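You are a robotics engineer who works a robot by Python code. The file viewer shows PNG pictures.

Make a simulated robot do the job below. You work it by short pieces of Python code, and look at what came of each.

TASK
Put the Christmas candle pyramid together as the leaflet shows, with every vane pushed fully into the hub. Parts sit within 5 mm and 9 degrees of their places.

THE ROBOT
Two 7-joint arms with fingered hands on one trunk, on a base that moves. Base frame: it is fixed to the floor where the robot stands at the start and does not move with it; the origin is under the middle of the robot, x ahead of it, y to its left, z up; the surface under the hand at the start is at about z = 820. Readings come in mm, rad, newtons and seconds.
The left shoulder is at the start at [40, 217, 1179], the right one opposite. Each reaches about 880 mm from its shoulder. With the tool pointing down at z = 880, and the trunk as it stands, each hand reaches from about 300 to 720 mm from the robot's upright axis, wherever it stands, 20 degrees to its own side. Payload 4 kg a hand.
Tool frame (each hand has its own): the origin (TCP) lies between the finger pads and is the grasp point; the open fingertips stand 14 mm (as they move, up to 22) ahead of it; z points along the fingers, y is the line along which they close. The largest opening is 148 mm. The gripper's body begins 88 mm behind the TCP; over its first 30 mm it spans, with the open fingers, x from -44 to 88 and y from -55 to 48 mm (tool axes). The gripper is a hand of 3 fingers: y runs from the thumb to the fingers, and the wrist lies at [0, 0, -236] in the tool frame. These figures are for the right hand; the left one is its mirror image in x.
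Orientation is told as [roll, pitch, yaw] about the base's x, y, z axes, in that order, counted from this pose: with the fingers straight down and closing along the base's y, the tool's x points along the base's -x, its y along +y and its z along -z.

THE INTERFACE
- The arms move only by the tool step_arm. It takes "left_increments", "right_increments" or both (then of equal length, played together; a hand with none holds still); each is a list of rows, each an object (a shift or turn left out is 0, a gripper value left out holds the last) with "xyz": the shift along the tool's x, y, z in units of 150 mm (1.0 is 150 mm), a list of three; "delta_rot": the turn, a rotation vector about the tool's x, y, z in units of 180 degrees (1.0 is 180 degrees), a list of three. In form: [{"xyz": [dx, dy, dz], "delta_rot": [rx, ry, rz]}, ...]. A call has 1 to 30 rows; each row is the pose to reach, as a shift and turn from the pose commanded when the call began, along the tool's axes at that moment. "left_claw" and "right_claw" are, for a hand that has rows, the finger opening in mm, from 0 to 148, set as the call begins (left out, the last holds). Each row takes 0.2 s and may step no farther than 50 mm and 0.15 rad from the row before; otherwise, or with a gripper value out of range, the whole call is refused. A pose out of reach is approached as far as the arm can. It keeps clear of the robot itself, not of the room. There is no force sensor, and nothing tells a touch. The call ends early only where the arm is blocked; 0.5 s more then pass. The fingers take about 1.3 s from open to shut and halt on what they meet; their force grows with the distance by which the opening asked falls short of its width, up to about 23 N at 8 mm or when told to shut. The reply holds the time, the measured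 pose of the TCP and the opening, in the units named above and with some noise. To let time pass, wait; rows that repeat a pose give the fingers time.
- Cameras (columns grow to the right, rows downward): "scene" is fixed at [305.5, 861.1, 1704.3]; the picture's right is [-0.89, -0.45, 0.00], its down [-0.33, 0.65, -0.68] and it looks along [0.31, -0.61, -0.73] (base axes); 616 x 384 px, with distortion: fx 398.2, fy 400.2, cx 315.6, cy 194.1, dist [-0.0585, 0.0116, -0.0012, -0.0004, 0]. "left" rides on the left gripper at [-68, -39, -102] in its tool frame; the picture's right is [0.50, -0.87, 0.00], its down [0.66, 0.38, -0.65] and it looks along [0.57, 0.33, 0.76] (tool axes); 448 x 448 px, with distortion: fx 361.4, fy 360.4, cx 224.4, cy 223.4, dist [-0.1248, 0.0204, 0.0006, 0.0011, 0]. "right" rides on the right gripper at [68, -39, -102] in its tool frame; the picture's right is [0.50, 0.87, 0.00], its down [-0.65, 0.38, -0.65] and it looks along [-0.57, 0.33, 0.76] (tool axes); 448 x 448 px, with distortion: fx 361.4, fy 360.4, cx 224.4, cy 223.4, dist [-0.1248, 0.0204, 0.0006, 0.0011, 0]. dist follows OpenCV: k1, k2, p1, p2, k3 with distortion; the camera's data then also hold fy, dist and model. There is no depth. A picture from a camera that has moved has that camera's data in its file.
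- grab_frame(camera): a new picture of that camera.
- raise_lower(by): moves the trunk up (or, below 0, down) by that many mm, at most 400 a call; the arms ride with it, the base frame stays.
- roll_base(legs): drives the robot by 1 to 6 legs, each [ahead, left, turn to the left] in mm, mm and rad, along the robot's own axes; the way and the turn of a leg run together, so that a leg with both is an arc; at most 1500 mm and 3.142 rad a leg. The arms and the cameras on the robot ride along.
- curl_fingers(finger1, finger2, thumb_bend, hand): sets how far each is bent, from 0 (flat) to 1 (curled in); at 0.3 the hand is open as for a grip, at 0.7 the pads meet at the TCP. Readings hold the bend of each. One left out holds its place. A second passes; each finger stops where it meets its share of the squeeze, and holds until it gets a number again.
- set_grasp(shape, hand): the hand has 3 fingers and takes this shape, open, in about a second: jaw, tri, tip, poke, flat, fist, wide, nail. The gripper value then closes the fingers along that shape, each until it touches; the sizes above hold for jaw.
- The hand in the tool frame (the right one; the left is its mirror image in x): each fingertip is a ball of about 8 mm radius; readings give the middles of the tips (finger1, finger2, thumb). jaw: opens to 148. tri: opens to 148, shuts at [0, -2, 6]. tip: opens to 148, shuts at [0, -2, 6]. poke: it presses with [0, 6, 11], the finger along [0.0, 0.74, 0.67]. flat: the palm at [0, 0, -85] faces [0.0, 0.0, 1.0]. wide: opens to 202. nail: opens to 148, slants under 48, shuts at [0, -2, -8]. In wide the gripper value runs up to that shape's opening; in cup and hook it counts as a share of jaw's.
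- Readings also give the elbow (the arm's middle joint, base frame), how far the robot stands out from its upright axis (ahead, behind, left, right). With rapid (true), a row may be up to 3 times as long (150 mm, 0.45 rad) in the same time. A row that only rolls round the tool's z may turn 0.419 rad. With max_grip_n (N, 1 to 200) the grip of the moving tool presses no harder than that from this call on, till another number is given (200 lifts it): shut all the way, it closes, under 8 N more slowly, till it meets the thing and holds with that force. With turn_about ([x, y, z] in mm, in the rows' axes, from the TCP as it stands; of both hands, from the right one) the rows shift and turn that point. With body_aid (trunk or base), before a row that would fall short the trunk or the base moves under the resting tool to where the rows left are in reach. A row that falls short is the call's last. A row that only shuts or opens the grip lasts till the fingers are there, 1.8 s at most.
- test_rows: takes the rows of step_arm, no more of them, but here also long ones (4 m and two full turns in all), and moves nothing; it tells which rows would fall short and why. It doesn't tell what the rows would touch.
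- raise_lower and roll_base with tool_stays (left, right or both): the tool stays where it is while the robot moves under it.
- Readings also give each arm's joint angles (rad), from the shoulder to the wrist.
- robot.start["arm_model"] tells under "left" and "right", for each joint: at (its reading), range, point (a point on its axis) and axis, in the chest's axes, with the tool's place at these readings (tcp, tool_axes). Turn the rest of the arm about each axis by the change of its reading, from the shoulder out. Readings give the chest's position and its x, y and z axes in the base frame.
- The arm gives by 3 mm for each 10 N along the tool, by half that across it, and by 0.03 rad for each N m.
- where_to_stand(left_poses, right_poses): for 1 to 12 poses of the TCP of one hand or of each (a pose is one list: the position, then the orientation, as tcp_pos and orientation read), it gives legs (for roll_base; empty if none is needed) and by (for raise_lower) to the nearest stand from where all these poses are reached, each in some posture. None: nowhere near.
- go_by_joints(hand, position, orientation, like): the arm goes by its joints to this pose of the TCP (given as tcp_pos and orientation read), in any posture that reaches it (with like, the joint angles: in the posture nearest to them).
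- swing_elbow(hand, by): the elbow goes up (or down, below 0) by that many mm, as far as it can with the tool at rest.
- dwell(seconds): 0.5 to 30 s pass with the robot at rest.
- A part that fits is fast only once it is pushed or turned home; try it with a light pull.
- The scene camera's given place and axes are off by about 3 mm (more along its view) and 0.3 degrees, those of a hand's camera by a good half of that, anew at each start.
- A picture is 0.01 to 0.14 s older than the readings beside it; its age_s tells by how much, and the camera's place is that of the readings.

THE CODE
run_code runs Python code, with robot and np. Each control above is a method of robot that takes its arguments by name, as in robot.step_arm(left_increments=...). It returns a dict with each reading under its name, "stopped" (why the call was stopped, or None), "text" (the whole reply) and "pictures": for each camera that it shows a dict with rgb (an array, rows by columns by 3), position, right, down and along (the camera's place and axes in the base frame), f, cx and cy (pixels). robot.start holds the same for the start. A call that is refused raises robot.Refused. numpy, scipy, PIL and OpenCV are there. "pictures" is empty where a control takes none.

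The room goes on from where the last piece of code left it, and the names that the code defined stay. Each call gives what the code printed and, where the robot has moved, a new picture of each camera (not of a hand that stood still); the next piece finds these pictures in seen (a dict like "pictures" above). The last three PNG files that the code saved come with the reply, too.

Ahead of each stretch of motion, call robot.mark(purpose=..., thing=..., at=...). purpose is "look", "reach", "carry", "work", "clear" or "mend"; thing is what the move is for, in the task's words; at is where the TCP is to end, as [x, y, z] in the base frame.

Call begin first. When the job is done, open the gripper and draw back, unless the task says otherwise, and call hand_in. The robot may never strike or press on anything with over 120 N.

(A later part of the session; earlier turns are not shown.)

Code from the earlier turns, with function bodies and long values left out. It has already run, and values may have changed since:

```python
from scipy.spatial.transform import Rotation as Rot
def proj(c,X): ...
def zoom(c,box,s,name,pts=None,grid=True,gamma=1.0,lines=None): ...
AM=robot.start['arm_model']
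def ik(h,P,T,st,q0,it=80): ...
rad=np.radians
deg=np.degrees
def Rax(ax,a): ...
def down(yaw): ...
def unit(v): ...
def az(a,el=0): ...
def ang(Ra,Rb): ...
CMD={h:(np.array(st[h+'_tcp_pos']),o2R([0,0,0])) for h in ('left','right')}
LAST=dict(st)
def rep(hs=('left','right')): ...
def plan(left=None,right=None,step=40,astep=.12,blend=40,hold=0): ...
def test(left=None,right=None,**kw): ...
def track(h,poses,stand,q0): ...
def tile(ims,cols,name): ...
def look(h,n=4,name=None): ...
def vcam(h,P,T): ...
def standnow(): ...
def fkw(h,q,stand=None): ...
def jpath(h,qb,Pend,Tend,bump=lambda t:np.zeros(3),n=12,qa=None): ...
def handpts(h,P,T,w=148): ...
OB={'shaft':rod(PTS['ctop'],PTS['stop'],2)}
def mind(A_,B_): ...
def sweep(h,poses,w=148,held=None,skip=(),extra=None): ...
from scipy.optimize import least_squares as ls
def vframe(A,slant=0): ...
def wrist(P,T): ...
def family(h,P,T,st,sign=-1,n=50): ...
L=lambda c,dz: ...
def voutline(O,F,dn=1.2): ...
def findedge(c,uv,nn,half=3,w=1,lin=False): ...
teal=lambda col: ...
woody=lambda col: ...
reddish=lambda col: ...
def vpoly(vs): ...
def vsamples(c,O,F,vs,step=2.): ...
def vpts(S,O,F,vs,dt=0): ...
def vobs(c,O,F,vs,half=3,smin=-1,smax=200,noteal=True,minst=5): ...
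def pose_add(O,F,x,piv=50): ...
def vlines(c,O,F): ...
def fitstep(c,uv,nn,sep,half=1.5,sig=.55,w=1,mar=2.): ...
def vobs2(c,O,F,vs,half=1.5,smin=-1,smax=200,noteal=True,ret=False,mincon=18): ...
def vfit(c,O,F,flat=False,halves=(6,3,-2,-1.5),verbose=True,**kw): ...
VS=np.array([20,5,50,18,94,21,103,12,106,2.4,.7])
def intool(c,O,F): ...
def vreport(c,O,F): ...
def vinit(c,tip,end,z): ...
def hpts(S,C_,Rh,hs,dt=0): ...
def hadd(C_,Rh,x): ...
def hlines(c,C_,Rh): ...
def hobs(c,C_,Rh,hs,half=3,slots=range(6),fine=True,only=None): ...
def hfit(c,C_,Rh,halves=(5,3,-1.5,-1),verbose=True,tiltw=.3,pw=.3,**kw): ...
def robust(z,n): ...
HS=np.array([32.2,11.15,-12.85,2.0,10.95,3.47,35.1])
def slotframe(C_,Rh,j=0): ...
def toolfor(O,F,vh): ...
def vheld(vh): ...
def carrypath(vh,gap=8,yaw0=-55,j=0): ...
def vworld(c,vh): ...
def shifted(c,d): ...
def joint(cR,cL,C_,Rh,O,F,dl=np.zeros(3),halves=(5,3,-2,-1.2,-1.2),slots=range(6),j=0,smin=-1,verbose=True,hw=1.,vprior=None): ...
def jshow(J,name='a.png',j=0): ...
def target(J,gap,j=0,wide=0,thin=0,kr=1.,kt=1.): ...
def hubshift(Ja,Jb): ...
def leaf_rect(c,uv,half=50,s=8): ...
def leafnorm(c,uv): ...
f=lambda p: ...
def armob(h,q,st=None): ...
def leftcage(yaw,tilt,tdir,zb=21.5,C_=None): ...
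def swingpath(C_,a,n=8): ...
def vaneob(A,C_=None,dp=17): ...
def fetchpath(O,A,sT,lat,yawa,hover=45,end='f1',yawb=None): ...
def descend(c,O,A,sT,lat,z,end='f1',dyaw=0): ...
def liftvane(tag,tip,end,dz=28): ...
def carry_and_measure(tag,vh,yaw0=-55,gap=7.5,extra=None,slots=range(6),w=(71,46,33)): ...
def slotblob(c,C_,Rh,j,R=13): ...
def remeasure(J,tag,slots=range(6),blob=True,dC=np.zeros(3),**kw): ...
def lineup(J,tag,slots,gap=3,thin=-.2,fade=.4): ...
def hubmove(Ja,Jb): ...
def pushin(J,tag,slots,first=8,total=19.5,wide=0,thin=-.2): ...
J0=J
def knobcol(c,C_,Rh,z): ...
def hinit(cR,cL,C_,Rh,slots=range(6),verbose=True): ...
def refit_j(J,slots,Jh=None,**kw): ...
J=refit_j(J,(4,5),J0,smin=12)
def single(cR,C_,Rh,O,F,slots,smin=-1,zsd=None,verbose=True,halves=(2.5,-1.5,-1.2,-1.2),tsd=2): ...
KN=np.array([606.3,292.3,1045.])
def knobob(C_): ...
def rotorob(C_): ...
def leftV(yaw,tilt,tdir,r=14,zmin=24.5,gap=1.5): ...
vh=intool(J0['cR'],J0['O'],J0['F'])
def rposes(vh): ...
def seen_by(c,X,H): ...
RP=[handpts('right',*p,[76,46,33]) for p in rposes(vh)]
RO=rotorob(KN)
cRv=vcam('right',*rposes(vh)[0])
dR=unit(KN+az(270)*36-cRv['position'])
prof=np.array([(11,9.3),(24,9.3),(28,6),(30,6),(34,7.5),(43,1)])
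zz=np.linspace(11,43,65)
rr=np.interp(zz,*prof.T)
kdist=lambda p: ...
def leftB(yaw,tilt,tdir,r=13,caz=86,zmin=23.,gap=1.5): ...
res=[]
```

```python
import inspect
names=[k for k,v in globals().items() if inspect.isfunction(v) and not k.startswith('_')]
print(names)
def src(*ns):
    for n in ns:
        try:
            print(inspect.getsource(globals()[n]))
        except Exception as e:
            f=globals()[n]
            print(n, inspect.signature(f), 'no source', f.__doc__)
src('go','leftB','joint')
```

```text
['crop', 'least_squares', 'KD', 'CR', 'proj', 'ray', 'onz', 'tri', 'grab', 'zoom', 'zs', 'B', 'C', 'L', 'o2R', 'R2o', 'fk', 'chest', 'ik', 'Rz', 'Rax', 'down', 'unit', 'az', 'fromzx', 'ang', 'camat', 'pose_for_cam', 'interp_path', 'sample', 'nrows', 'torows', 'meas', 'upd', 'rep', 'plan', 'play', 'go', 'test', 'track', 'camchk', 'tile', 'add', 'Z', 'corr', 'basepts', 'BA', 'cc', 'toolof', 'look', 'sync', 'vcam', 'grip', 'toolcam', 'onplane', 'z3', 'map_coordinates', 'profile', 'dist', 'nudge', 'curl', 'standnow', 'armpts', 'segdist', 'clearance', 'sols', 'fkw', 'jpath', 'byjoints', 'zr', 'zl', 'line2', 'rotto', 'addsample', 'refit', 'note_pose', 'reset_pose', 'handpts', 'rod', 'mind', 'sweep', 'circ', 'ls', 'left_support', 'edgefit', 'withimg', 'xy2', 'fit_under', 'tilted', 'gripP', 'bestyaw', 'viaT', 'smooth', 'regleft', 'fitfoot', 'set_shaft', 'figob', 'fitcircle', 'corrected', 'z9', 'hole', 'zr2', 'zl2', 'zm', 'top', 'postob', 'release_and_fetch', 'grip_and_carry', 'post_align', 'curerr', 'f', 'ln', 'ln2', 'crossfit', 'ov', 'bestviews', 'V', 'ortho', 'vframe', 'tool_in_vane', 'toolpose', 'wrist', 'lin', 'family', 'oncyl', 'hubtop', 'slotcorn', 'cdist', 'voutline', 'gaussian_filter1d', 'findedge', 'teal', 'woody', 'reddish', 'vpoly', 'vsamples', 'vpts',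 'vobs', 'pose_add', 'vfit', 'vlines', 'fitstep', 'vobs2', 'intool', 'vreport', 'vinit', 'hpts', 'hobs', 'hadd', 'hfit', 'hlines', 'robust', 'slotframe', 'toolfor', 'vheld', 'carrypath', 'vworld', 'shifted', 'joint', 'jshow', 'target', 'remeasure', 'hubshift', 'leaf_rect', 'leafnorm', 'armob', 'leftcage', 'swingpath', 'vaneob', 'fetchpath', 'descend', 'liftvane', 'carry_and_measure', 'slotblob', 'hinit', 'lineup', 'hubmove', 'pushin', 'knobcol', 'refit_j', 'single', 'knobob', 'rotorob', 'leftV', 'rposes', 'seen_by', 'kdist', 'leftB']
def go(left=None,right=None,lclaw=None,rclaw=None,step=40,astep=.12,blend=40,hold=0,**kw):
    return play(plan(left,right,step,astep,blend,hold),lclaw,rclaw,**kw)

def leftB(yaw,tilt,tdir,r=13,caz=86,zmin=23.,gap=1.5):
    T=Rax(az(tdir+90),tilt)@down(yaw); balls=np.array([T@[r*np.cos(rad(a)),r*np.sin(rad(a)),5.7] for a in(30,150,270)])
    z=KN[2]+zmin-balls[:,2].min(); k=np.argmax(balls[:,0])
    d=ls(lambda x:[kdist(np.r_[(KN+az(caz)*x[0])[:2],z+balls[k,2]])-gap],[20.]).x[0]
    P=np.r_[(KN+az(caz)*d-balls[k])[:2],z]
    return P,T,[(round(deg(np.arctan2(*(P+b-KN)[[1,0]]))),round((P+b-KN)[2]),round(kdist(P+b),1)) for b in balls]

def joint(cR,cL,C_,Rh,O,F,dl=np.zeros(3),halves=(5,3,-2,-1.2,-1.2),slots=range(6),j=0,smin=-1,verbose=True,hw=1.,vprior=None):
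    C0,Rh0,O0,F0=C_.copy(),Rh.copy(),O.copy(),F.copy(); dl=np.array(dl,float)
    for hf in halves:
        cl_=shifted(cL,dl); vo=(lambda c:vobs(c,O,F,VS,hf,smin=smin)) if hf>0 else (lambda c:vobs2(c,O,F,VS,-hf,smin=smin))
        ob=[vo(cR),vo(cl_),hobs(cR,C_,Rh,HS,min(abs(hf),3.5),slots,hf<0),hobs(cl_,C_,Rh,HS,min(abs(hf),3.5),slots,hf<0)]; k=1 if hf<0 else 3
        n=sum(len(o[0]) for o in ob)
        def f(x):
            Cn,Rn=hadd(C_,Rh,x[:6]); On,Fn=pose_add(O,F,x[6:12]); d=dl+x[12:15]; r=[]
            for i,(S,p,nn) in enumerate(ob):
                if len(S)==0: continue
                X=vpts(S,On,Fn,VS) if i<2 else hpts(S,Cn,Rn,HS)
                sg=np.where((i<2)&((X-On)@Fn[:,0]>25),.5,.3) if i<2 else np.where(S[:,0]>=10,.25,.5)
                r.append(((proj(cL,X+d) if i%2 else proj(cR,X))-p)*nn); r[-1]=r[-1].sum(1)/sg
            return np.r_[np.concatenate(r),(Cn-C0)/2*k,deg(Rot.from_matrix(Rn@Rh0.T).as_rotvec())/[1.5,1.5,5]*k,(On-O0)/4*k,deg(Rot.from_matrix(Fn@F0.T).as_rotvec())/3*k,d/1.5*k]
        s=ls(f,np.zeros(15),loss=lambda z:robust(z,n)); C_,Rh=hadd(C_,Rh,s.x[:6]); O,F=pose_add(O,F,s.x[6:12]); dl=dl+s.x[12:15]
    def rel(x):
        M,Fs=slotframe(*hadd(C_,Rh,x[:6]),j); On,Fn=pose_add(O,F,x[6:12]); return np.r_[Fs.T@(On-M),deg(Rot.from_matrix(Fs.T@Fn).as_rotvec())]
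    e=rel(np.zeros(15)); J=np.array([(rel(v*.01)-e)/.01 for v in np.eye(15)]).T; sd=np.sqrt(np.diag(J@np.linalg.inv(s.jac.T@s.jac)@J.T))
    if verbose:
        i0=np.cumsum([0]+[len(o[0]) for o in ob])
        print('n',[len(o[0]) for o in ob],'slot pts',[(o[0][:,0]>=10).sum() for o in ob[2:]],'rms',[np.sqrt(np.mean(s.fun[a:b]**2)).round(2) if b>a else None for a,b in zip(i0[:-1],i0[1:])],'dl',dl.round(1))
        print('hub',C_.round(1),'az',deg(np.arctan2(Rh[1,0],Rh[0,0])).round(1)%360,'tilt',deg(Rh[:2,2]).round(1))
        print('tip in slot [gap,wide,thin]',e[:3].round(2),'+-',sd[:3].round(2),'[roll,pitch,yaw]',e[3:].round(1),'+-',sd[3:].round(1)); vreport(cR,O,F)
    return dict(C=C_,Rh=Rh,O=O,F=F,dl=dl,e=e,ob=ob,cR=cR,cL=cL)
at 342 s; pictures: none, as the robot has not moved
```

```python
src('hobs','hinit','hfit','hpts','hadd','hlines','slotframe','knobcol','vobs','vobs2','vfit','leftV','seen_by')
print(HS,VS)
print(J['e'],J['C'],J0['C'])
rep()
cs=look('scene',3); cl=look('left',3); cr=look('right',3)
tile([zoom(cl,(0,0,448,448),2,None),zoom(cr,(0,0,448,448),2,None)],2,'a.png')
zoom(cs,(100,0,500,300),4,'b.png')
```

```text
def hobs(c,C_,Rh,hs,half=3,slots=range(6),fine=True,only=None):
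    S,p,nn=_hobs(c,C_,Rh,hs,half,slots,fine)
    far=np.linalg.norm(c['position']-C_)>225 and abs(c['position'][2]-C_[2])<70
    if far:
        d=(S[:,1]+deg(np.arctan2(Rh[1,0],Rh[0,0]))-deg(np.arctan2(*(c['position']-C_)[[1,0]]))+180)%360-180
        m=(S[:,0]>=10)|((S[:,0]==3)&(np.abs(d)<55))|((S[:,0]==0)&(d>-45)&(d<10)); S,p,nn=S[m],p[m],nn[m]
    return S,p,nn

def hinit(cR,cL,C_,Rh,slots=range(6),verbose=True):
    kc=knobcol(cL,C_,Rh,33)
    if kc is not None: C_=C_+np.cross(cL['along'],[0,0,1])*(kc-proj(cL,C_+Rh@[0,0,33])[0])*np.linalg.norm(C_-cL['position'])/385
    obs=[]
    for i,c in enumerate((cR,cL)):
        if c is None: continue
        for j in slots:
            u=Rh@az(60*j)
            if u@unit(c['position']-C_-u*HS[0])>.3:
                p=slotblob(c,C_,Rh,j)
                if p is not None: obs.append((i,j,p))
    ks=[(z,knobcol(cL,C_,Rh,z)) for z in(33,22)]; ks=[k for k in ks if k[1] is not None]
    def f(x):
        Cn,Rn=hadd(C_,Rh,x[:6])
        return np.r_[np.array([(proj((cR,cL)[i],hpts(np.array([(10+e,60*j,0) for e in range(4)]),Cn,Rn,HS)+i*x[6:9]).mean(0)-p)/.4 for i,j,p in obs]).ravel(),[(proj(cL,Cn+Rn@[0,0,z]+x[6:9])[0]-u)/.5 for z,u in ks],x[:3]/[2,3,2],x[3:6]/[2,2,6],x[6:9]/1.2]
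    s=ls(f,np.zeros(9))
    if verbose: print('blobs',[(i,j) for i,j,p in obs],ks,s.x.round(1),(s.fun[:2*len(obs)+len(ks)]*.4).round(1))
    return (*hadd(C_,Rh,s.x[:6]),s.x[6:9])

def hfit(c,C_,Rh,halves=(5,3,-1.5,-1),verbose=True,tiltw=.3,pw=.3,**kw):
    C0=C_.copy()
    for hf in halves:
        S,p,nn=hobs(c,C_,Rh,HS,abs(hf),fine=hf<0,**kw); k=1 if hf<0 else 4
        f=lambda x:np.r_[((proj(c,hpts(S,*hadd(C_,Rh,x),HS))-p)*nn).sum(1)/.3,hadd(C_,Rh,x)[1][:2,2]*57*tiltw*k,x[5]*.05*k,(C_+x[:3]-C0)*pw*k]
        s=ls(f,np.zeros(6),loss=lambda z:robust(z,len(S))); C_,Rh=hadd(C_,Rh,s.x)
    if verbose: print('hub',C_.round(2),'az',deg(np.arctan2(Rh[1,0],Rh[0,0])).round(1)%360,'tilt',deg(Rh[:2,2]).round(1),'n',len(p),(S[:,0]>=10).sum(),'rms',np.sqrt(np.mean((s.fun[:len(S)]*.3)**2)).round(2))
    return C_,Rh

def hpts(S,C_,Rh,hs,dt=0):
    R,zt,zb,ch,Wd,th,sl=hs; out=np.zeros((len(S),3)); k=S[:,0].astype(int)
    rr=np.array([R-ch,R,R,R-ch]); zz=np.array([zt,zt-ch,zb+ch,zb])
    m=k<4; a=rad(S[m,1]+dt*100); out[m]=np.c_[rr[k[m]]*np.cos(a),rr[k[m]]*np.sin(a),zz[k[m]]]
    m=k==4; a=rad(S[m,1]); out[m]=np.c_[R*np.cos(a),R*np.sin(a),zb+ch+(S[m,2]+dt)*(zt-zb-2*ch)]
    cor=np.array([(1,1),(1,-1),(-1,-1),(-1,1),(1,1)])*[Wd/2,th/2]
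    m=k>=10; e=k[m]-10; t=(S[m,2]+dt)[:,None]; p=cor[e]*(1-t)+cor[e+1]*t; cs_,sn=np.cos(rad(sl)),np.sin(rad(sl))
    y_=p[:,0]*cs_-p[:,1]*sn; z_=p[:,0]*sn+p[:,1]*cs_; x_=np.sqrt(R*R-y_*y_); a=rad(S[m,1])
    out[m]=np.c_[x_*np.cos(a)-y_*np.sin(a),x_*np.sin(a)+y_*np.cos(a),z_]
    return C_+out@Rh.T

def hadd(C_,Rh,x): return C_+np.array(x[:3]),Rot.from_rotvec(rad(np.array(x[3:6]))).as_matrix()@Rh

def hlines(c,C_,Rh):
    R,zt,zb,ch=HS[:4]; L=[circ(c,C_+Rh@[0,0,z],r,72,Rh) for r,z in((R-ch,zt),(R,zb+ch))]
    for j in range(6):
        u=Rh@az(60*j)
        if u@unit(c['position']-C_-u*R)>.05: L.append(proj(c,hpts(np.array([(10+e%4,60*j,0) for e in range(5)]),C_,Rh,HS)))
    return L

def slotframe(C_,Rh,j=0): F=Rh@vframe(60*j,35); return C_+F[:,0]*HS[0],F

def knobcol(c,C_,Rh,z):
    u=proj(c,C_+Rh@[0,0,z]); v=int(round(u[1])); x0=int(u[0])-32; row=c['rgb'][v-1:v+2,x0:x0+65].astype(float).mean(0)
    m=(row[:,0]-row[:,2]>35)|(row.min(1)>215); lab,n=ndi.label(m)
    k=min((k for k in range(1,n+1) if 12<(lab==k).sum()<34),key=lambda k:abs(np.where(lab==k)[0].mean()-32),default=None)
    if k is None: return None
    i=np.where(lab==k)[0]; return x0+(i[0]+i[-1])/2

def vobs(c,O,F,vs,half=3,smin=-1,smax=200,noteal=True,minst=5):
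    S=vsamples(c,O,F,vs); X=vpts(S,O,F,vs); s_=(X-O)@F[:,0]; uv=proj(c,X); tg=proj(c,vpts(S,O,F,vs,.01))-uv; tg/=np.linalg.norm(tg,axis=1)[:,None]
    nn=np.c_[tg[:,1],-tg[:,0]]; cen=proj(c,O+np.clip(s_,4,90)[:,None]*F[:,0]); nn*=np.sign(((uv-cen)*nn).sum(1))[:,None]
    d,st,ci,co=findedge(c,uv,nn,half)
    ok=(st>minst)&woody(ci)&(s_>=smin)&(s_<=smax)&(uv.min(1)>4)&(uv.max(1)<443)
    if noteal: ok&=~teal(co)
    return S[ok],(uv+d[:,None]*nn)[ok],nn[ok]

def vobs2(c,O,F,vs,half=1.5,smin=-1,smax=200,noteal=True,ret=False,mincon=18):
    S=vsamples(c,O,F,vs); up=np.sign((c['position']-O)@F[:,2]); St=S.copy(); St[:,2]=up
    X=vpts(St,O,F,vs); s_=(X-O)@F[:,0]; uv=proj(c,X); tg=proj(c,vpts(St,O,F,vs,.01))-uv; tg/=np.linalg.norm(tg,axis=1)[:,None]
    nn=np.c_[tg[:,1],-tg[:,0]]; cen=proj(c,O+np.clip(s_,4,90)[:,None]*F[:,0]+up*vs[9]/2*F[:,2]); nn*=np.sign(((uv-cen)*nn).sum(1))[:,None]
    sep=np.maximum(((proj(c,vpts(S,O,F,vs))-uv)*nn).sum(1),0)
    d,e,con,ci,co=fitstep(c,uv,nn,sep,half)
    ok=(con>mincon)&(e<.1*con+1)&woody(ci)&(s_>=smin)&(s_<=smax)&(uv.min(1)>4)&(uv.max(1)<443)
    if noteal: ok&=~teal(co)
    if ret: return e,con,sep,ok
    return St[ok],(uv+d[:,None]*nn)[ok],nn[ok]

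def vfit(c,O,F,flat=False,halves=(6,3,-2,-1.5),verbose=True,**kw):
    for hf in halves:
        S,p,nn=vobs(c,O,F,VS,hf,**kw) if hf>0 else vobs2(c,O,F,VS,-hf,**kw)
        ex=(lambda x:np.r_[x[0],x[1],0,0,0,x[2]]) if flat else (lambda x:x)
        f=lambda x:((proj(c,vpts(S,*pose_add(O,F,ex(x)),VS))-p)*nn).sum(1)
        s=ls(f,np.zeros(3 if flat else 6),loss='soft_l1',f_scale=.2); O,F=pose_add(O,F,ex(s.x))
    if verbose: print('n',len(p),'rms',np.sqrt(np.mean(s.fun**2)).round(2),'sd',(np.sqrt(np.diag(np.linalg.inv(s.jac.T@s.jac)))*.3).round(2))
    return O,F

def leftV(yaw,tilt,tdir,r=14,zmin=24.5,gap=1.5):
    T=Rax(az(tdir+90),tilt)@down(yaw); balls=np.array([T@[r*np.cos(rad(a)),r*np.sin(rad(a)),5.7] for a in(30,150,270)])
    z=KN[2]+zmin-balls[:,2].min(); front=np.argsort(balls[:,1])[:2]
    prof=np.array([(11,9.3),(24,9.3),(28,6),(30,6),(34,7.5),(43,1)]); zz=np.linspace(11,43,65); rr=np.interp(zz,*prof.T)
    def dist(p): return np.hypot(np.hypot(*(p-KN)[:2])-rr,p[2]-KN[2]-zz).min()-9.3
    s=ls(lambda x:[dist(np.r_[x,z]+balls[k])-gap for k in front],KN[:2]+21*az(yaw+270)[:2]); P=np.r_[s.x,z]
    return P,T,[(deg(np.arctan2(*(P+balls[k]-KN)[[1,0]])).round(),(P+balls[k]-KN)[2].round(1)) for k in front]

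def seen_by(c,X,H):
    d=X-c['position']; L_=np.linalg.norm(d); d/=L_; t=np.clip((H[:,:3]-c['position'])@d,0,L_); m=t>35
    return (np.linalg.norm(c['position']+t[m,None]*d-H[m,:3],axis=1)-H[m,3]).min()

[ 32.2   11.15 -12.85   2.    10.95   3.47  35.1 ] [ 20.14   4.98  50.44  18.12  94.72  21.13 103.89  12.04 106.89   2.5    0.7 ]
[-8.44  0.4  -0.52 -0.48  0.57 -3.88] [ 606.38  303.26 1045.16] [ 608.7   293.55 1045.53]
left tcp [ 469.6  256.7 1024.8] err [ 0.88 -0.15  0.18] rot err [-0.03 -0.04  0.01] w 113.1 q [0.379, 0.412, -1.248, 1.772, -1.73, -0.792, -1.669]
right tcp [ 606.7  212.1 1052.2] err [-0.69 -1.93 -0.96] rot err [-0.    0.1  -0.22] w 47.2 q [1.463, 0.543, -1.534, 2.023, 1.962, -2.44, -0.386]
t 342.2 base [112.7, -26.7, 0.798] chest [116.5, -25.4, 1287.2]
at 342 s; pictures: a.png, b.png
```

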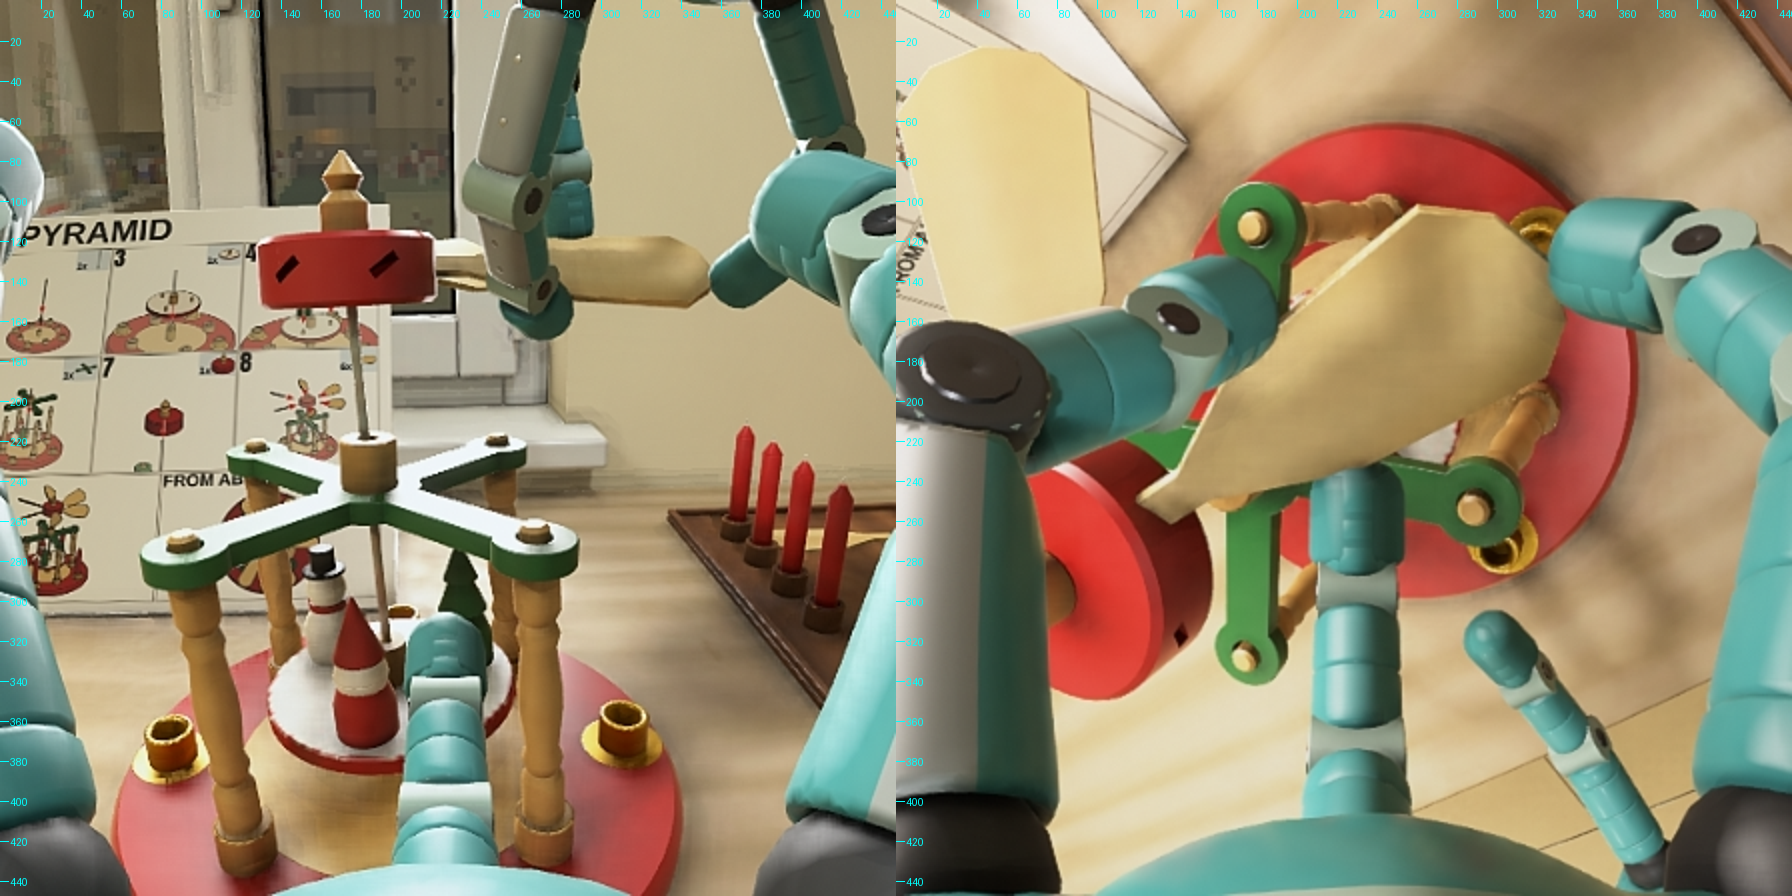

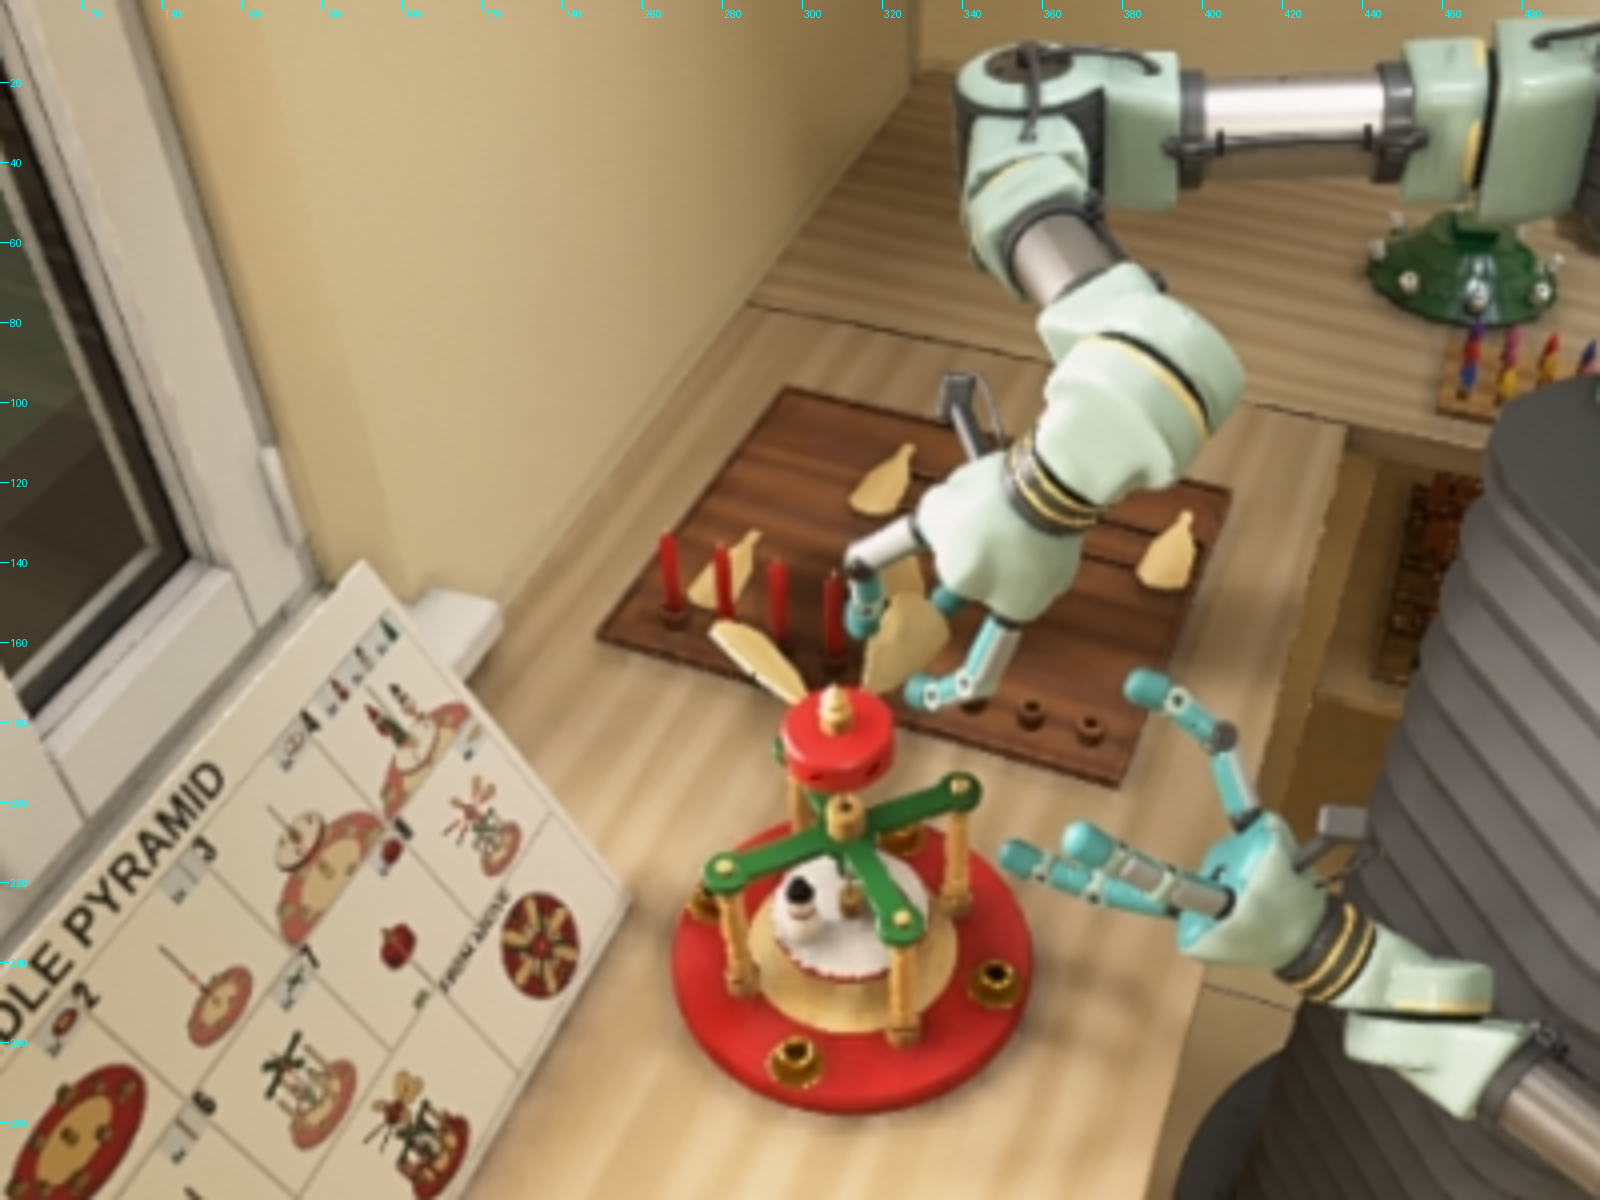

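```python
st=standnow()
for args in((212,18,125,13),(212,14,125,13),(228,14,150,18)):
    P,T,b=leftB(*args); print(args,P.round(1),b)
    S=family('left',P,T,st,-1,50)
    for q in S[::max(1,len(S)//6)]: print('   ',np.round(q,2),fkw('left',q)[2].round())
print(AM['left']['range'])
print(CMD['left'],LAST['left_fingertips'],LAST['left_bend'])
print(OB.keys())
vh2=intool(J['cR'],J['O'],J['F']); print(vh2)
print(LAST['right_fingertips'],LAST['right_bend'])
```

```text
(212, 18, 125, 13) [ 593.8  311.7 1077.4] [(86, 29, np.float64(1.5)), (159, 29, np.float64(1.5)), (122, 23, np.float64(15.1))]
    [ 1.82 -0.12 -2.17  0.89  2.83 -1.31 -0.72] [ 280.  356. 1363.]
    [ 1.72 -0.06 -1.88  0.89  2.56 -1.45 -0.55] [ 274.  372. 1333.]
    [ 1.45 -0.07 -1.23  0.89  2.1  -1.89 -0.28] [ 276.  372. 1257.]
    [ 1.39 -0.1  -1.06  0.89  2.   -2.02 -0.23] [ 280.  364. 1239.]
    [ 1.36 -0.12 -0.97  0.89  1.95 -2.09 -0.2 ] [ 282.  358. 1230.]
    [ 1.24 -0.23 -0.59  0.89  1.74 -2.38 -0.12] [ 295.  326. 1201.]
    [ 1.18 -0.37 -0.22  0.89  1.5  -2.63 -0.1 ] [ 312.  286. 1188.]
    [ 1.18 -0.37 -0.22  0.89  1.5  -2.63 -0.1 ] [ 312.  286. 1188.]
(212, 14, 125, 13) [ 594.   312.1 1076.7] [(86, 28, np.float64(1.5)), (157, 28, np.float64(1.2)), (122, 23, np.float64(16.0))]
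    [ 1.83 -0.16 -2.2   0.85  2.83 -1.36 -0.68] [ 289.  343. 1365.]
    [ 1.81 -0.15 -2.13  0.85  2.76 -1.39 -0.63] [ 287.  347. 1358.]
    [ 1.51 -0.1  -1.35  0.85  2.15 -1.86 -0.29] [ 284.  364. 1275.]
    [ 1.46 -0.11 -1.21  0.85  2.06 -1.96 -0.24] [ 286.  359. 1260.]
    [ 1.38 -0.15 -1.    0.85  1.94 -2.12 -0.18] [ 290.  349. 1239.]
    [ 1.37 -0.16 -0.95  0.85  1.91 -2.16 -0.17] [ 291.  346. 1234.]
    [ 1.21 -0.37 -0.29  0.85  1.5  -2.61 -0.1 ] [ 314.  286. 1197.]
(228, 14, 150, 18) [ 589.6  305.4 1077.8] [(86, 30, np.float64(1.5)), (-165, 29, np.float64(2.4)), (140, 23, np.float64(18.7))]
    [ 1.97 -0.17 -2.37  1.08  2.83 -1.05 -0.45] [ 280.  334. 1408.]
    [ 1.88 -0.09 -2.14  1.08  2.57 -1.18 -0.27] [ 272.  359. 1383.]
    [ 1.81 -0.06 -2.    1.08  2.44 -1.27 -0.18] [ 269.  370. 1365.]
    [ 1.76 -0.04 -1.89  1.08  2.35 -1.35 -0.11] [ 267.  377. 1349.]
    [ 1.69 -0.02 -1.74  1.08  2.25 -1.47 -0.04] [ 266.  384. 1327.]
    [ 1.49 -0.03 -1.35  1.08  2.02 -1.8   0.12] [ 268.  384. 1268.]
    [ 1.39 -0.06 -1.13  1.08  1.91 -2.    0.19] [ 273.  373. 1236.]
    [ 1.35 -0.08 -1.06  1.08  1.88 -2.07  0.21] [ 275.  368. 1226.]
    [ 1.31 -0.11 -0.97  1.08  1.84 -2.15  0.23] [ 278.  359. 1214.]
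    [ 1.16 -0.26 -0.57  1.08  1.67 -2.53  0.31] [ 295.  312. 1175.]
    [ 1.11 -0.37 -0.33  1.08  1.54 -2.73  0.32] [ 307.  277. 1164.]
[[-1.15192, 2.96706], [-0.40143, 2.56563], [-2.56563, 2.56563], [0.03491, 2.51327], [-2.86234, 2.86234], [-2.86234, 2.86234], [-3.00197, 3.00197]]
(array([ 468.72,  256.85, 1024.62]), array([[ 0.4 ,  0.14,  0.9 ],
       [-0.46,  0.88,  0.06],
       [-0.79, -0.44,  0.42]])) [[-71.7, 40.8, 6.2], [71.3, 41.5, 6.0], [0.4, -66.0, 6.2]] [0.3, 0.3, 0.36]
dict_keys(['shaft', 'cand1', 'cand2', 'cand3', 'cand4', 'disc', 'ps_a', 'cs_a', 'ps_b', 'cs_b', 'ps_c', 'cs_c', 'ps_d', 'cs_d', 'csk4', 'csk3', 'csk2', 'csk1', 'santa', 'tree', 'snow', 'pc', 'pb', 'pd', 'pa', 'cross', 'hub'])
(array([-62.92, -22.05,   9.45]), array([[ 0.93,  0.36, -0.02],
       [ 0.36, -0.93,  0.01],
       [-0.02, -0.02, -1.  ]]))
[[40.0, 23.7, 6.6], [-26.6, 16.8, 6.6], [-0.8, -23.8, 5.3]] [0.49, 0.57, 0.62]
at 342 s; pictures: none, as the robot has not moved
```

```python
q_now=np.array(LAST['left_joint angles'])
RH=np.concatenate([handpts('right',P,T,[71,46,33]) for P,T in rposes(vh2)])
RH0=handpts('right',*rposes(vh2)[0],[71,46,33])
ROT=rotorob(KN); Mth=KN+az(270)*34
res=[]
for tilt in(14,25,35,45):
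  for tdir in(100,125,150):
    for yaw in range(0,360,15):
      P,T,b=leftB(yaw,tilt,tdir,13,zmin=23)
      H=handpts('left',P,T,10)
      dR=mind(H,RH); dV=mind(H,ROT); dk=min(x[2] for x in b)
      if dR<12 or dV<-3.5 or dk<0.5: continue
      q,e,ea=ik('left',P,T,st,q_now*.5+np.array([1.2,0,-1.2,1,0,-1.5,0])*.5,80)
      c=vcam('left',P,T); u=proj(c,Mth)
      res.append((tilt,tdir,yaw,round(dR),round(dV,1),b,round(e,1),np.round(q,2).tolist(),u.round().tolist(),round(seen_by(c,Mth,np.r_[H,RH0]))))
for r in res: print(r)
```

```text
(35, 150, 90, 24, np.float64(2.4), [(161, 29, np.float64(0.5)), (118, 23, np.float64(12.4)), (86, 36, np.float64(1.5))], np.float64(0.0), [1.65, 0.2, -1.77, 1.36, 2.09, -0.95, -2.62], [245.0, 204.0], 1)
(35, 150, 165, 41, np.float64(2.4), [(86, 35, np.float64(1.5)), (128, 23, np.float64(9.3)), (93, 26, np.float64(20.0))], np.float64(0.0), [1.05, -0.05, -0.61, 1.31, 1.61, -2.02, -1.08], [137.0, 182.0], -9)
(35, 150, 180, 37, np.float64(2.3), [(86, 34, np.float64(1.5)), (138, 23, np.float64(5.9)), (101, 23, np.float64(18.1))], np.float64(0.0), [0.95, -0.24, -0.29, 1.33, 1.47, -2.33, -0.82], [129.0, 164.0], -5)
(35, 150, 195, 29, np.float64(3.1), [(86, 35, np.float64(1.5)), (149, 26, np.float64(2.7)), (109, 23, np.float64(15.4))], np.float64(0.0), [0.92, -0.37, -0.09, 1.35, 1.37, -2.51, -0.58], [129.0, 140.0], 2)
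(35, 150, 210, 24, np.float64(2.4), [(86, 36, np.float64(1.5)), (161, 29, np.float64(0.5)), (118, 23, np.float64(12.4))], np.float64(0.2), [0.92, -0.37, -0.1, 1.36, 1.38, -2.52, -0.3], [136.0, 117.0], 8)
(35, 150, 330, 24, np.float64(2.4), [(118, 23, np.float64(12.4)), (86, 36, np.float64(1.5)), (161, 29, np.float64(0.5))], np.float64(0.2), [1.75, 0.18, -1.94, 1.36, -1.34, 0.81, -2.1], [293.0, 74.0], 22)
(45, 100, 45, 37, np.float64(1.2), [(135, 32, np.float64(11.5)), (96, 23, np.float64(14.0)), (86, 39, np.float64(1.5))], np.float64(22.8), [1.63, -0.14, -2.2, 0.42, -0.72, 1.8, -1.77], [260.0, 126.0], 8)
(45, 100, 60, 37, np.float64(0.0), [(142, 35, np.float64(9.9)), (106, 23, np.float64(13.6)), (86, 38, np.float64(1.5))], np.float64(22.2), [1.61, -0.16, -2.19, 0.37, -0.76, 1.84, -1.53], [256.0, 130.0], 8)
(45, 100, 75, 38, np.float64(-0.1), [(148, 37, np.float64(7.8)), (116, 23, np.float64(13.2)), (86, 36, np.float64(1.5))], np.float64(20.5), [1.61, -0.16, -2.19, 0.36, -0.76, 1.85, -1.27], [251.0, 134.0], 6)
(45, 100, 90, 40, np.float64(0.9), [(154, 39, np.float64(4.8)), (125, 23, np.float64(12.2)), (86, 33, np.float64(1.5))], np.float64(21.7), [1.49, -0.26, -1.37, 0.06, 2.83, -2.15, -2.82], [247.0, 139.0], 5)
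(45, 100, 105, 43, np.float64(2.3), [(158, 39, np.float64(0.9)), (133, 23, np.float64(10.7)), (86, 30, np.float64(1.5))], np.float64(20.5), [1.47, -0.13, -1.4, 0.36, 2.8, -2.01, -2.5], [240.0, 145.0], 4)
(45, 100, 165, 37, np.float64(1.2), [(86, 39, np.float64(1.5)), (135, 32, np.float64(11.5)), (96, 23, np.float64(14.0))], np.float64(20.6), [1.34, -0.31, 0.32, 0.36, 1.29, -2.44, -1.29], [200.0, 143.0], 4)
(45, 100, 180, 37, np.float64(0.0), [(86, 38, np.float64(1.5)), (142, 35, np.float64(9.9)), (106, 23, np.float64(13.6))], np.float64(19.6), [1.47, -0.27, 0.31, 0.06, 1.15, -2.17, -1.26], [198.0, 139.0], 5)
(45, 100, 195, 38, np.float64(-0.1), [(86, 36, np.float64(1.5)), (148, 37, np.float64(7.8)), (116, 23, np.float64(13.2))], np.float64(17.4), [1.46, -0.28, 0.33, 0.09, 1.14, -2.2, -0.98], [197.0, 135.0], 6)
(45, 100, 210, 40, np.float64(0.9), [(86, 33, np.float64(1.5)), (154, 39, np.float64(4.8)), (125, 23, np.float64(12.2))], np.float64(16.4), [1.46, -0.28, 0.33, 0.09, 1.14, -2.19, -0.72], [196.0, 131.0], 8)
(45, 100, 225, 43, np.float64(2.3), [(86, 30, np.float64(1.5)), (158, 39, np.float64(0.9)), (133, 23, np.float64(10.7))], np.float64(16.3), [1.47, -0.28, 0.33, 0.06, 1.14, -2.17, -0.47], [195.0, 126.0], 9)
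(45, 100, 285, 37, np.float64(1.2), [(96, 23, np.float64(14.0)), (86, 39, np.float64(1.5)), (135, 32, np.float64(11.5))], np.float64(18.9), [1.66, -0.17, -2.54, 0.42, -2.43, -1.8, 0.32], [212.0, 84.0], 24)
(45, 100, 300, 37, np.float64(0.0), [(106, 23, np.float64(13.6)), (86, 38, np.float64(1.5)), (142, 35, np.float64(9.9))], np.float64(18.5), [1.55, -0.24, -2.5, 0.13, -2.37, -2.04, 0.73], [218.0, 86.0], 24)
(45, 100, 315, 38, np.float64(-0.1), [(116, 23, np.float64(13.2)), (86, 36, np.float64(1.5)), (148, 37, np.float64(7.8))], np.float64(16.5), [1.64, -0.18, -2.54, 0.36, -2.4, -1.85, 0.87], [224.0, 88.0], 24)
(45, 100, 330, 40, np.float64(0.9), [(125, 23, np.float64(12.2)), (86, 33, np.float64(1.5)), (154, 39, np.float64(4.8))], np.float64(15.4), [1.63, -0.19, -2.54, 0.36, -2.4, -1.85, 1.14], [230.0, 92.0], 22)
(45, 100, 345, 43, np.float64(2.3), [(133, 23, np.float64(10.7)), (86, 30, np.float64(1.5)), (158, 39, np.float64(0.9))], np.float64(14.9), [1.53, -0.26, -2.5, 0.08, -2.35, -2.08, 1.55], [237.0, 98.0], 19)
(45, 125, 45, 42, np.float64(3.1), [(133, 26, np.float64(7.6)), (92, 23, np.float64(15.6)), (86, 38, np.float64(1.5))], np.float64(0.1), [1.8, 0.01, -2.4, 0.94, -0.21, 1.09, -1.73], [270.0, 162.0], -4)
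(45, 125, 60, 41, np.float64(2.3), [(144, 30, np.float64(6.2)), (101, 23, np.float64(13.2)), (86, 39, np.float64(1.5))], np.float64(0.1), [1.84, -0.03, -2.52, 0.97, -0.04, 1.08, -1.55], [253.0, 165.0], -4)
(45, 125, 75, 39, np.float64(0.9), [(154, 33, np.float64(4.7)), (112, 23, np.float64(11.3)), (86, 39, np.float64(1.5))], np.float64(0.1), [1.86, -0.03, -2.53, 1.0, -0.02, 1.07, -1.29], [239.0, 166.0], -1)
(45, 125, 90, 39, np.float64(0.2), [(162, 36, np.float64(2.3)), (122, 23, np.float64(9.7)), (86, 37, np.float64(1.5))], np.float64(0.1), [1.86, -0.03, -2.52, 1.01, -0.03, 1.05, -1.02], [226.0, 164.0], 3)
(45, 125, 165, 42, np.float64(3.1), [(86, 38, np.float64(1.5)), (133, 26, np.float64(7.6)), (92, 23, np.float64(15.6))], np.float64(0.0), [1.19, 0.01, -0.77, 0.94, 2.03, -1.83, -1.33], [164.0, 143.0], 2)
(45, 125, 180, 41, np.float64(2.3), [(86, 39, np.float64(1.5)), (144, 30, np.float64(6.2)), (101, 23, np.float64(13.2))], np.float64(0.1), [1.11, -0.09, -0.46, 0.97, 1.87, -2.08, -0.96], [167.0, 128.0], 7)
(45, 125, 195, 39, np.float64(0.9), [(86, 39, np.float64(1.5)), (154, 33, np.float64(4.7)), (112, 23, np.float64(11.3))], np.float64(0.0), [1.05, -0.28, -0.04, 0.99, 1.67, -2.44, -0.6], [173.0, 115.0], 11)
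(45, 125, 210, 39, np.float64(0.2), [(86, 37, np.float64(1.5)), (162, 36, np.float64(2.3)), (122, 23, np.float64(9.7))], np.float64(0.1), [1.05, -0.37, 0.16, 1.01, 1.57, -2.6, -0.31], [182.0, 105.0], 15)
(45, 125, 285, 42, np.float64(3.1), [(92, 23, np.float64(15.6)), (86, 38, np.float64(1.5)), (133, 26, np.float64(7.6))], np.float64(0.0), [1.82, -0.03, -2.5, 0.94, -2.63, -1.1, -0.16], [239.0, 59.0], 30)
(45, 125, 300, 41, np.float64(2.3), [(101, 23, np.float64(13.2)), (86, 39, np.float64(1.5)), (144, 30, np.float64(6.2))], np.float64(0.0), [1.85, -0.03, -2.54, 0.97, -2.58, -1.08, 0.07], [252.0, 73.0], 25)
(45, 125, 315, 39, np.float64(0.9), [(112, 23, np.float64(11.3)), (86, 39, np.float64(1.5)), (154, 33, np.float64(4.7))], np.float64(0.0), [1.85, -0.03, -2.53, 0.99, -2.59, -1.07, 0.33], [260.0, 87.0], 20)
(45, 125, 330, 39, np.float64(0.2), [(122, 23, np.float64(9.7)), (86, 37, np.float64(1.5)), (162, 36, np.float64(2.3))], np.float64(0.0), [1.86, -0.03, -2.53, 1.01, -2.58, -1.06, 0.58], [265.0, 101.0], 16)
(45, 150, 45, 44, np.float64(2.2), [(127, 23, np.float64(6.4)), (91, 27, np.float64(18.3)), (86, 38, np.float64(1.5))], np.float64(0.0), [1.97, 0.04, -2.51, 1.4, 0.27, 0.39, -1.87], [294.0, 192.0], -5)
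(45, 150, 60, 35, np.float64(2.3), [(137, 23, np.float64(3.6)), (98, 23, np.float64(16.3)), (86, 37, np.float64(1.5))], np.float64(0.1), [1.98, 0.03, -2.53, 1.42, 0.36, 0.39, -1.68], [275.0, 201.0], -1)
(45, 150, 75, 28, np.float64(2.5), [(151, 27, np.float64(0.8)), (107, 23, np.float64(12.8)), (86, 38, np.float64(1.5))], np.float64(0.0), [2.0, 0.03, -2.53, 1.43, 0.39, 0.38, -1.44], [250.0, 203.0], 1)
(45, 150, 165, 44, np.float64(2.2), [(86, 38, np.float64(1.5)), (127, 23, np.float64(6.4)), (91, 27, np.float64(18.3))], np.float64(0.0), [1.05, 0.11, -0.77, 1.4, 1.64, -1.63, -1.22], [130.0, 164.0], -5)
(45, 150, 180, 35, np.float64(2.3), [(86, 37, np.float64(1.5)), (137, 23, np.float64(3.6)), (98, 23, np.float64(16.3))], np.float64(0.0), [0.94, -0.02, -0.52, 1.42, 1.56, -1.89, -0.94], [127.0, 146.0], 0)
(45, 150, 195, 28, np.float64(2.5), [(86, 38, np.float64(1.5)), (151, 27, np.float64(0.8)), (107, 23, np.float64(12.8))], np.float64(0.2), [0.85, -0.23, -0.21, 1.44, 1.45, -2.21, -0.68], [133.0, 120.0], 8)
at 342 s; pictures: none, as the robot has not moved
```

```python
PB,TB,b=leftB(212,16,125,13); print(PB,b)
S=family('left',PB,TB,st,-1,60); qB=min(S,key=lambda q:abs(q[2]+1.05)); print(qB.round(2))
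Pv=PB+az(125)*45+[0,0,35]
qv=ik('left',Pv,TB,st,qB)[0]; print(qv.round(2))
W=jpath('left',qv,Pv,TB,n=12)
for P,T in W:
    print(P.round(), 'z',T[:,2].round(2),'wrist',(P-236*T[:,2]).round(),'cam',(P+T@[-68,-39,-102]).round())
print(deg(ang(CMD['left'][1],TB)),Rot.from_matrix(TB@CMD['left'][1].T).as_rotvec())
```

```text
[ 593.9   311.97 1077.06] [(86, 29, np.float64(1.5)), (158, 28, np.float64(1.4)), (122, 23, np.float64(15.6))]
[ 1.42 -0.11 -1.12  0.87  2.02 -2.   -0.23]
[ 1.46 -0.01 -1.1   0.94  2.13 -2.1  -0.19]
[ 500.  326. 1028.] z [0.89 0.26 0.38] wrist [290. 265. 939.] cam [ 375.  316. 1059.]
[ 524.  392. 1026.] z [0.85 0.44 0.29] wrist [323. 289. 959.] cam [ 400.  379. 1058.]
[ 541.  450. 1019.] z [0.79 0.59 0.15] wrist [355. 310. 983.] cam [ 418.  434. 1053.]
[ 553.  497. 1008.] z [ 0.71  0.7  -0.01] wrist [ 385.  331. 1011.] cam [ 431.  475. 1044.]
[560. 528. 996.] z [ 0.62  0.76 -0.2 ] wrist [ 413.  349. 1043.] cam [ 440.  502. 1035.]
[564. 543. 986.] z [ 0.53  0.75 -0.39] wrist [ 438.  366. 1078.] cam [ 447.  513. 1030.]
[567. 541. 980.] z [ 0.45  0.68 -0.58] wrist [ 461.  379. 1116.] cam [ 453.  509. 1032.]
[569. 523. 983.] z [ 0.37  0.56 -0.74] wrist [ 482.  390. 1157.] cam [ 459.  493. 1043.]
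[571. 491. 996.] z [ 0.31  0.39 -0.87] wrist [ 499.  398. 1201.] cam [ 465.  467. 1066.]
[ 572.  449. 1022.] z [ 0.25  0.2  -0.95] wrist [ 513.  403. 1246.] cam [ 471.  435. 1100.]
[ 572.  400. 1061.] z [ 0.21 -0.02 -0.98] wrist [ 523.  404. 1292.] cam [ 474.  401. 1145.]
[ 568.  349. 1112.] z [ 0.16 -0.23 -0.96] wrist [ 531.  402. 1339.] cam [ 475.  368. 1198.]
169.22797575806962 [ 2.6  -0.03 -1.39]
at 342 s; pictures: none, as the robot has not moved
```

```python
print('vane az',deg(np.arctan2(J['F'][1,0],J['F'][0,0]))%360,'slot az',deg(np.arctan2(J['Rh'][1,0],J['Rh'][0,0]))%360,J['O'],deg(J['Rh'][:2,2]))
Pv=PB+az(125)*22+[0,0,32]; qv=ik('left',Pv,TB,st,qB)[0]
WL=jpath('left',qv,Pv,TB,bump=lambda t:np.sin(np.pi*t)**1.3*np.array([-25,-115,85]),n=12)
for P,T in WL: print(P.round(),(P-236*T[:,2]).round())
WR=[(CMD['right'][0]+[0,-9.5,0],CMD['right'][1])]
ps=plan(left=WL,right=WR,step=40,astep=.14,blend=20)
tr=track('left',ps['left'],st,q_now)
for q,e,ea in tr[::3]: print(q.round(2),round(e,1),round(ea,3))
RHn=handpts('right',*CMD['right'],[71,46,33])
ex=dict(RH=RHn,knob=knobob(J['C']),hubn=np.array([[*(J['C']+20*az(a)),14] for a in range(0,360,30)]))
sweep('left',ps['left'][:8],[148,148,116],extra=ex); sweep('left',ps['left'][5:],[100]*3,extra=ex); sweep('left',ps['left'][12:],10,extra=ex)
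r=test(left=WL,right=WR,step=40,astep=.14,blend=20)
```

```text
vane az 270.1995733532876 slot az 273.1928595488131 [ 608.32  279.58 1045.57] [2.84 1.69]
[ 497.  305. 1043.] [286. 245. 954.]
[ 517.  342. 1061.] [315. 240. 993.]
[ 530.  372. 1073.] [ 342.  234. 1036.]
[ 539.  395. 1079.] [ 369.  231. 1081.]
[ 544.  410. 1077.] [ 395.  233. 1123.]
[ 549.  418. 1071.] [ 421.  243. 1162.]
[ 554.  420. 1061.] [ 446.  260. 1197.]
[ 561.  415. 1053.] [ 470.  283. 1227.]
[ 568.  404. 1050.] [ 493.  311. 1254.]
[ 576.  387. 1056.] [ 514.  341. 1279.]
[ 581.  363. 1074.] [ 531.  367. 1304.]
[ 581.  330. 1109.] [ 544.  383. 1336.]
[ 0.38  0.4  -1.23  1.76 -1.7  -0.79 -1.64] 0.2 0.001
[ 0.33  0.27 -1.01  1.78 -1.35 -0.72 -1.74] 0.0 0.0
[ 0.31  0.1  -0.82  1.83 -0.87 -0.82 -1.96] 0.0 0.0
[ 0.32 -0.12 -0.65  1.84 -0.55 -1.06 -2.01] 0.0 0.0
[ 0.37 -0.37 -0.44  1.79 -0.4  -1.31 -1.96] 0.0 0.0
[ 0.57 -0.37 -0.43  1.67 -0.05 -1.82 -1.47] 0.0 0.0
[ 0.78 -0.37 -0.37  1.49  0.42 -2.23 -0.96] 0.0 0.0
[ 0.98 -0.37 -0.27  1.23  0.96 -2.54 -0.47] 0.0 0.0
[ 1.21 -0.35 -0.22  0.93  1.64 -2.83  0.05] 0.2 0.0
closest [('hubn', (np.float64(3.7), 7)), ('hub', (np.float64(9.4), 7)), ('cross', (np.float64(18.6), 3)), ('pd', (np.float64(27.9), 4)), ('RH', (np.float64(28.1), 2))] of 8
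closest [('RH', (np.float64(-12.2), 11)), ('hubn', (np.float64(7.5), 3)), ('hub', (np.float64(15.5), 3)), ('knob', (np.float64(30.0), 7)), ('cross', (np.float64(34.7), 0))] of 21
closest [('RH', (np.float64(-12.2), 4)), ('hubn', (np.float64(20.9), 11)), ('knob', (np.float64(22.8), 13)), ('hub', (np.float64(27.2), 13)), ('shaft', (np.float64(51.3), 12))] of 14
26 rows: left hand would fall short: row 17 (row 17: the arm would meet the other arm; short by 5.0 mm and 0.14 rad; another posture of the arm reaches the last pose; with body_aid the robot looks for a place from which the rows are in reach)
left fingertips at the last pose, as now bent (base frame): [[544.0, 256.0, 1114.0], [664.0, 331.0, 1117.0], [550.0, 381.0, 1086.0]]
right fingertips at the last pose, as now bent (base frame): [[604.0, 158.0, 1042.0], [588.0, 223.0, 1034.0], [629.0, 213.0, 1060.0]]
at 342 s; pictures: scene
```

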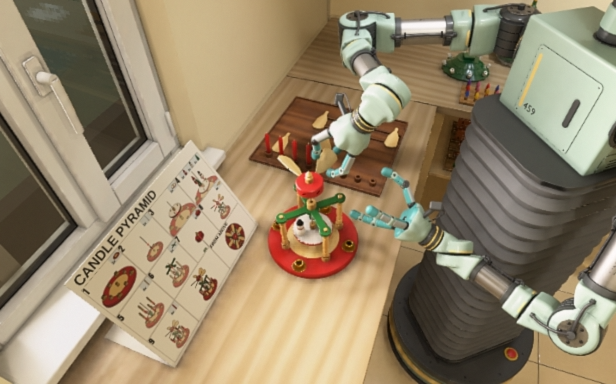

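```python
WL=jpath('left',qv,Pv,TB,bump=lambda t:np.sin(np.pi*t)**.8*np.array([-30,-25,45]),n=12)
for P,T in WL: print(P.round(),(P-236*T[:,2]).round())
ps=plan(left=WL,right=WR,step=42,astep=.14,blend=20)
tr=track('left',ps['left'],st,q_now)
for q,e,ea in tr[::3]: print(q.round(2),round(e,1),round(ea,3))
sweep('left',ps['left'][:8],[148,148,116],extra=ex); sweep('left',ps['left'][5:],[100]*3,extra=ex); sweep('left',ps['left'][12:],10,extra=ex)
r=test(left=WL,right=WR,step=42,astep=.14,blend=20)
```

```text
[ 491.  316. 1043.] [281. 256. 954.]
[ 510.  374. 1052.] [308. 272. 984.]
[ 523.  426. 1053.] [ 336.  288. 1016.]
[ 533.  468. 1048.] [ 363.  304. 1050.]
[ 539.  496. 1040.] [ 390.  319. 1086.]
[ 544.  508. 1031.] [ 416.  333. 1122.]
[ 549.  505. 1024.] [ 441.  345. 1159.]
[ 555.  488. 1023.] [ 464.  356. 1197.]
[ 562.  458. 1030.] [ 486.  366. 1234.]
[ 569.  419. 1047.] [ 507.  373. 1270.]
[ 575.  375. 1074.] [ 525.  379. 1305.]
[ 581.  330. 1109.] [ 544.  383. 1336.]
[ 0.38  0.41 -1.23  1.76 -1.7  -0.79 -1.64] 0.0 0.0
[ 0.35  0.32 -1.01  1.77 -1.36 -0.72 -1.68] 0.0 0.0
[ 0.36  0.19 -0.81  1.75 -0.91 -0.76 -1.82] 0.0 0.0
[ 0.41  0.05 -0.63  1.71 -0.51 -0.95 -1.87] 0.0 0.0
[ 0.48 -0.14 -0.42  1.64 -0.25 -1.2  -1.85] 0.0 0.0
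[ 0.59 -0.35 -0.17  1.53 -0.13 -1.49 -1.75] 0.0 0.0
[ 0.78 -0.37 -0.15  1.38  0.22 -1.96 -1.27] 0.0 0.0
[ 0.99 -0.37 -0.15  1.19  0.8  -2.45 -0.65] 0.0 0.0
[ 1.22 -0.34 -0.23  0.93  1.65 -2.83  0.05] 0.1 0.0
closest [('pd', (np.float64(1.3), 4)), ('cross', (np.float64(1.5), 4)), ('RH', (np.float64(38.5), 2)), ('pa', (np.float64(42.1), 0)), ('santa', (np.float64(50.5), 2))] of 8
closest [('RH', (np.float64(17.5), 20)), ('pd', (np.float64(19.6), 0)), ('cross', (np.float64(20.1), 0)), ('hubn', (np.float64(25.6), 18)), ('hub', (np.float64(28.4), 18))] of 21
closest [('knob', (np.float64(22.8), 13)), ('hub', (np.float64(27.2), 13)), ('hubn', (np.float64(28.5), 11)), ('RH', (np.float64(36.6), 13)), ('shaft', (np.float64(53.1), 12))] of 14
26 rows: every row is in reach
left fingertips at the last pose, as now bent (base frame): [[544.0, 256.0, 1114.0], [664.0, 331.0, 1117.0], [550.0, 381.0, 1086.0]]
right fingertips at the last pose, as now bent (base frame): [[604.0, 158.0, 1042.0], [588.0, 223.0, 1034.0], [629.0, 213.0, 1060.0]]
at 342 s; pictures: scene
```

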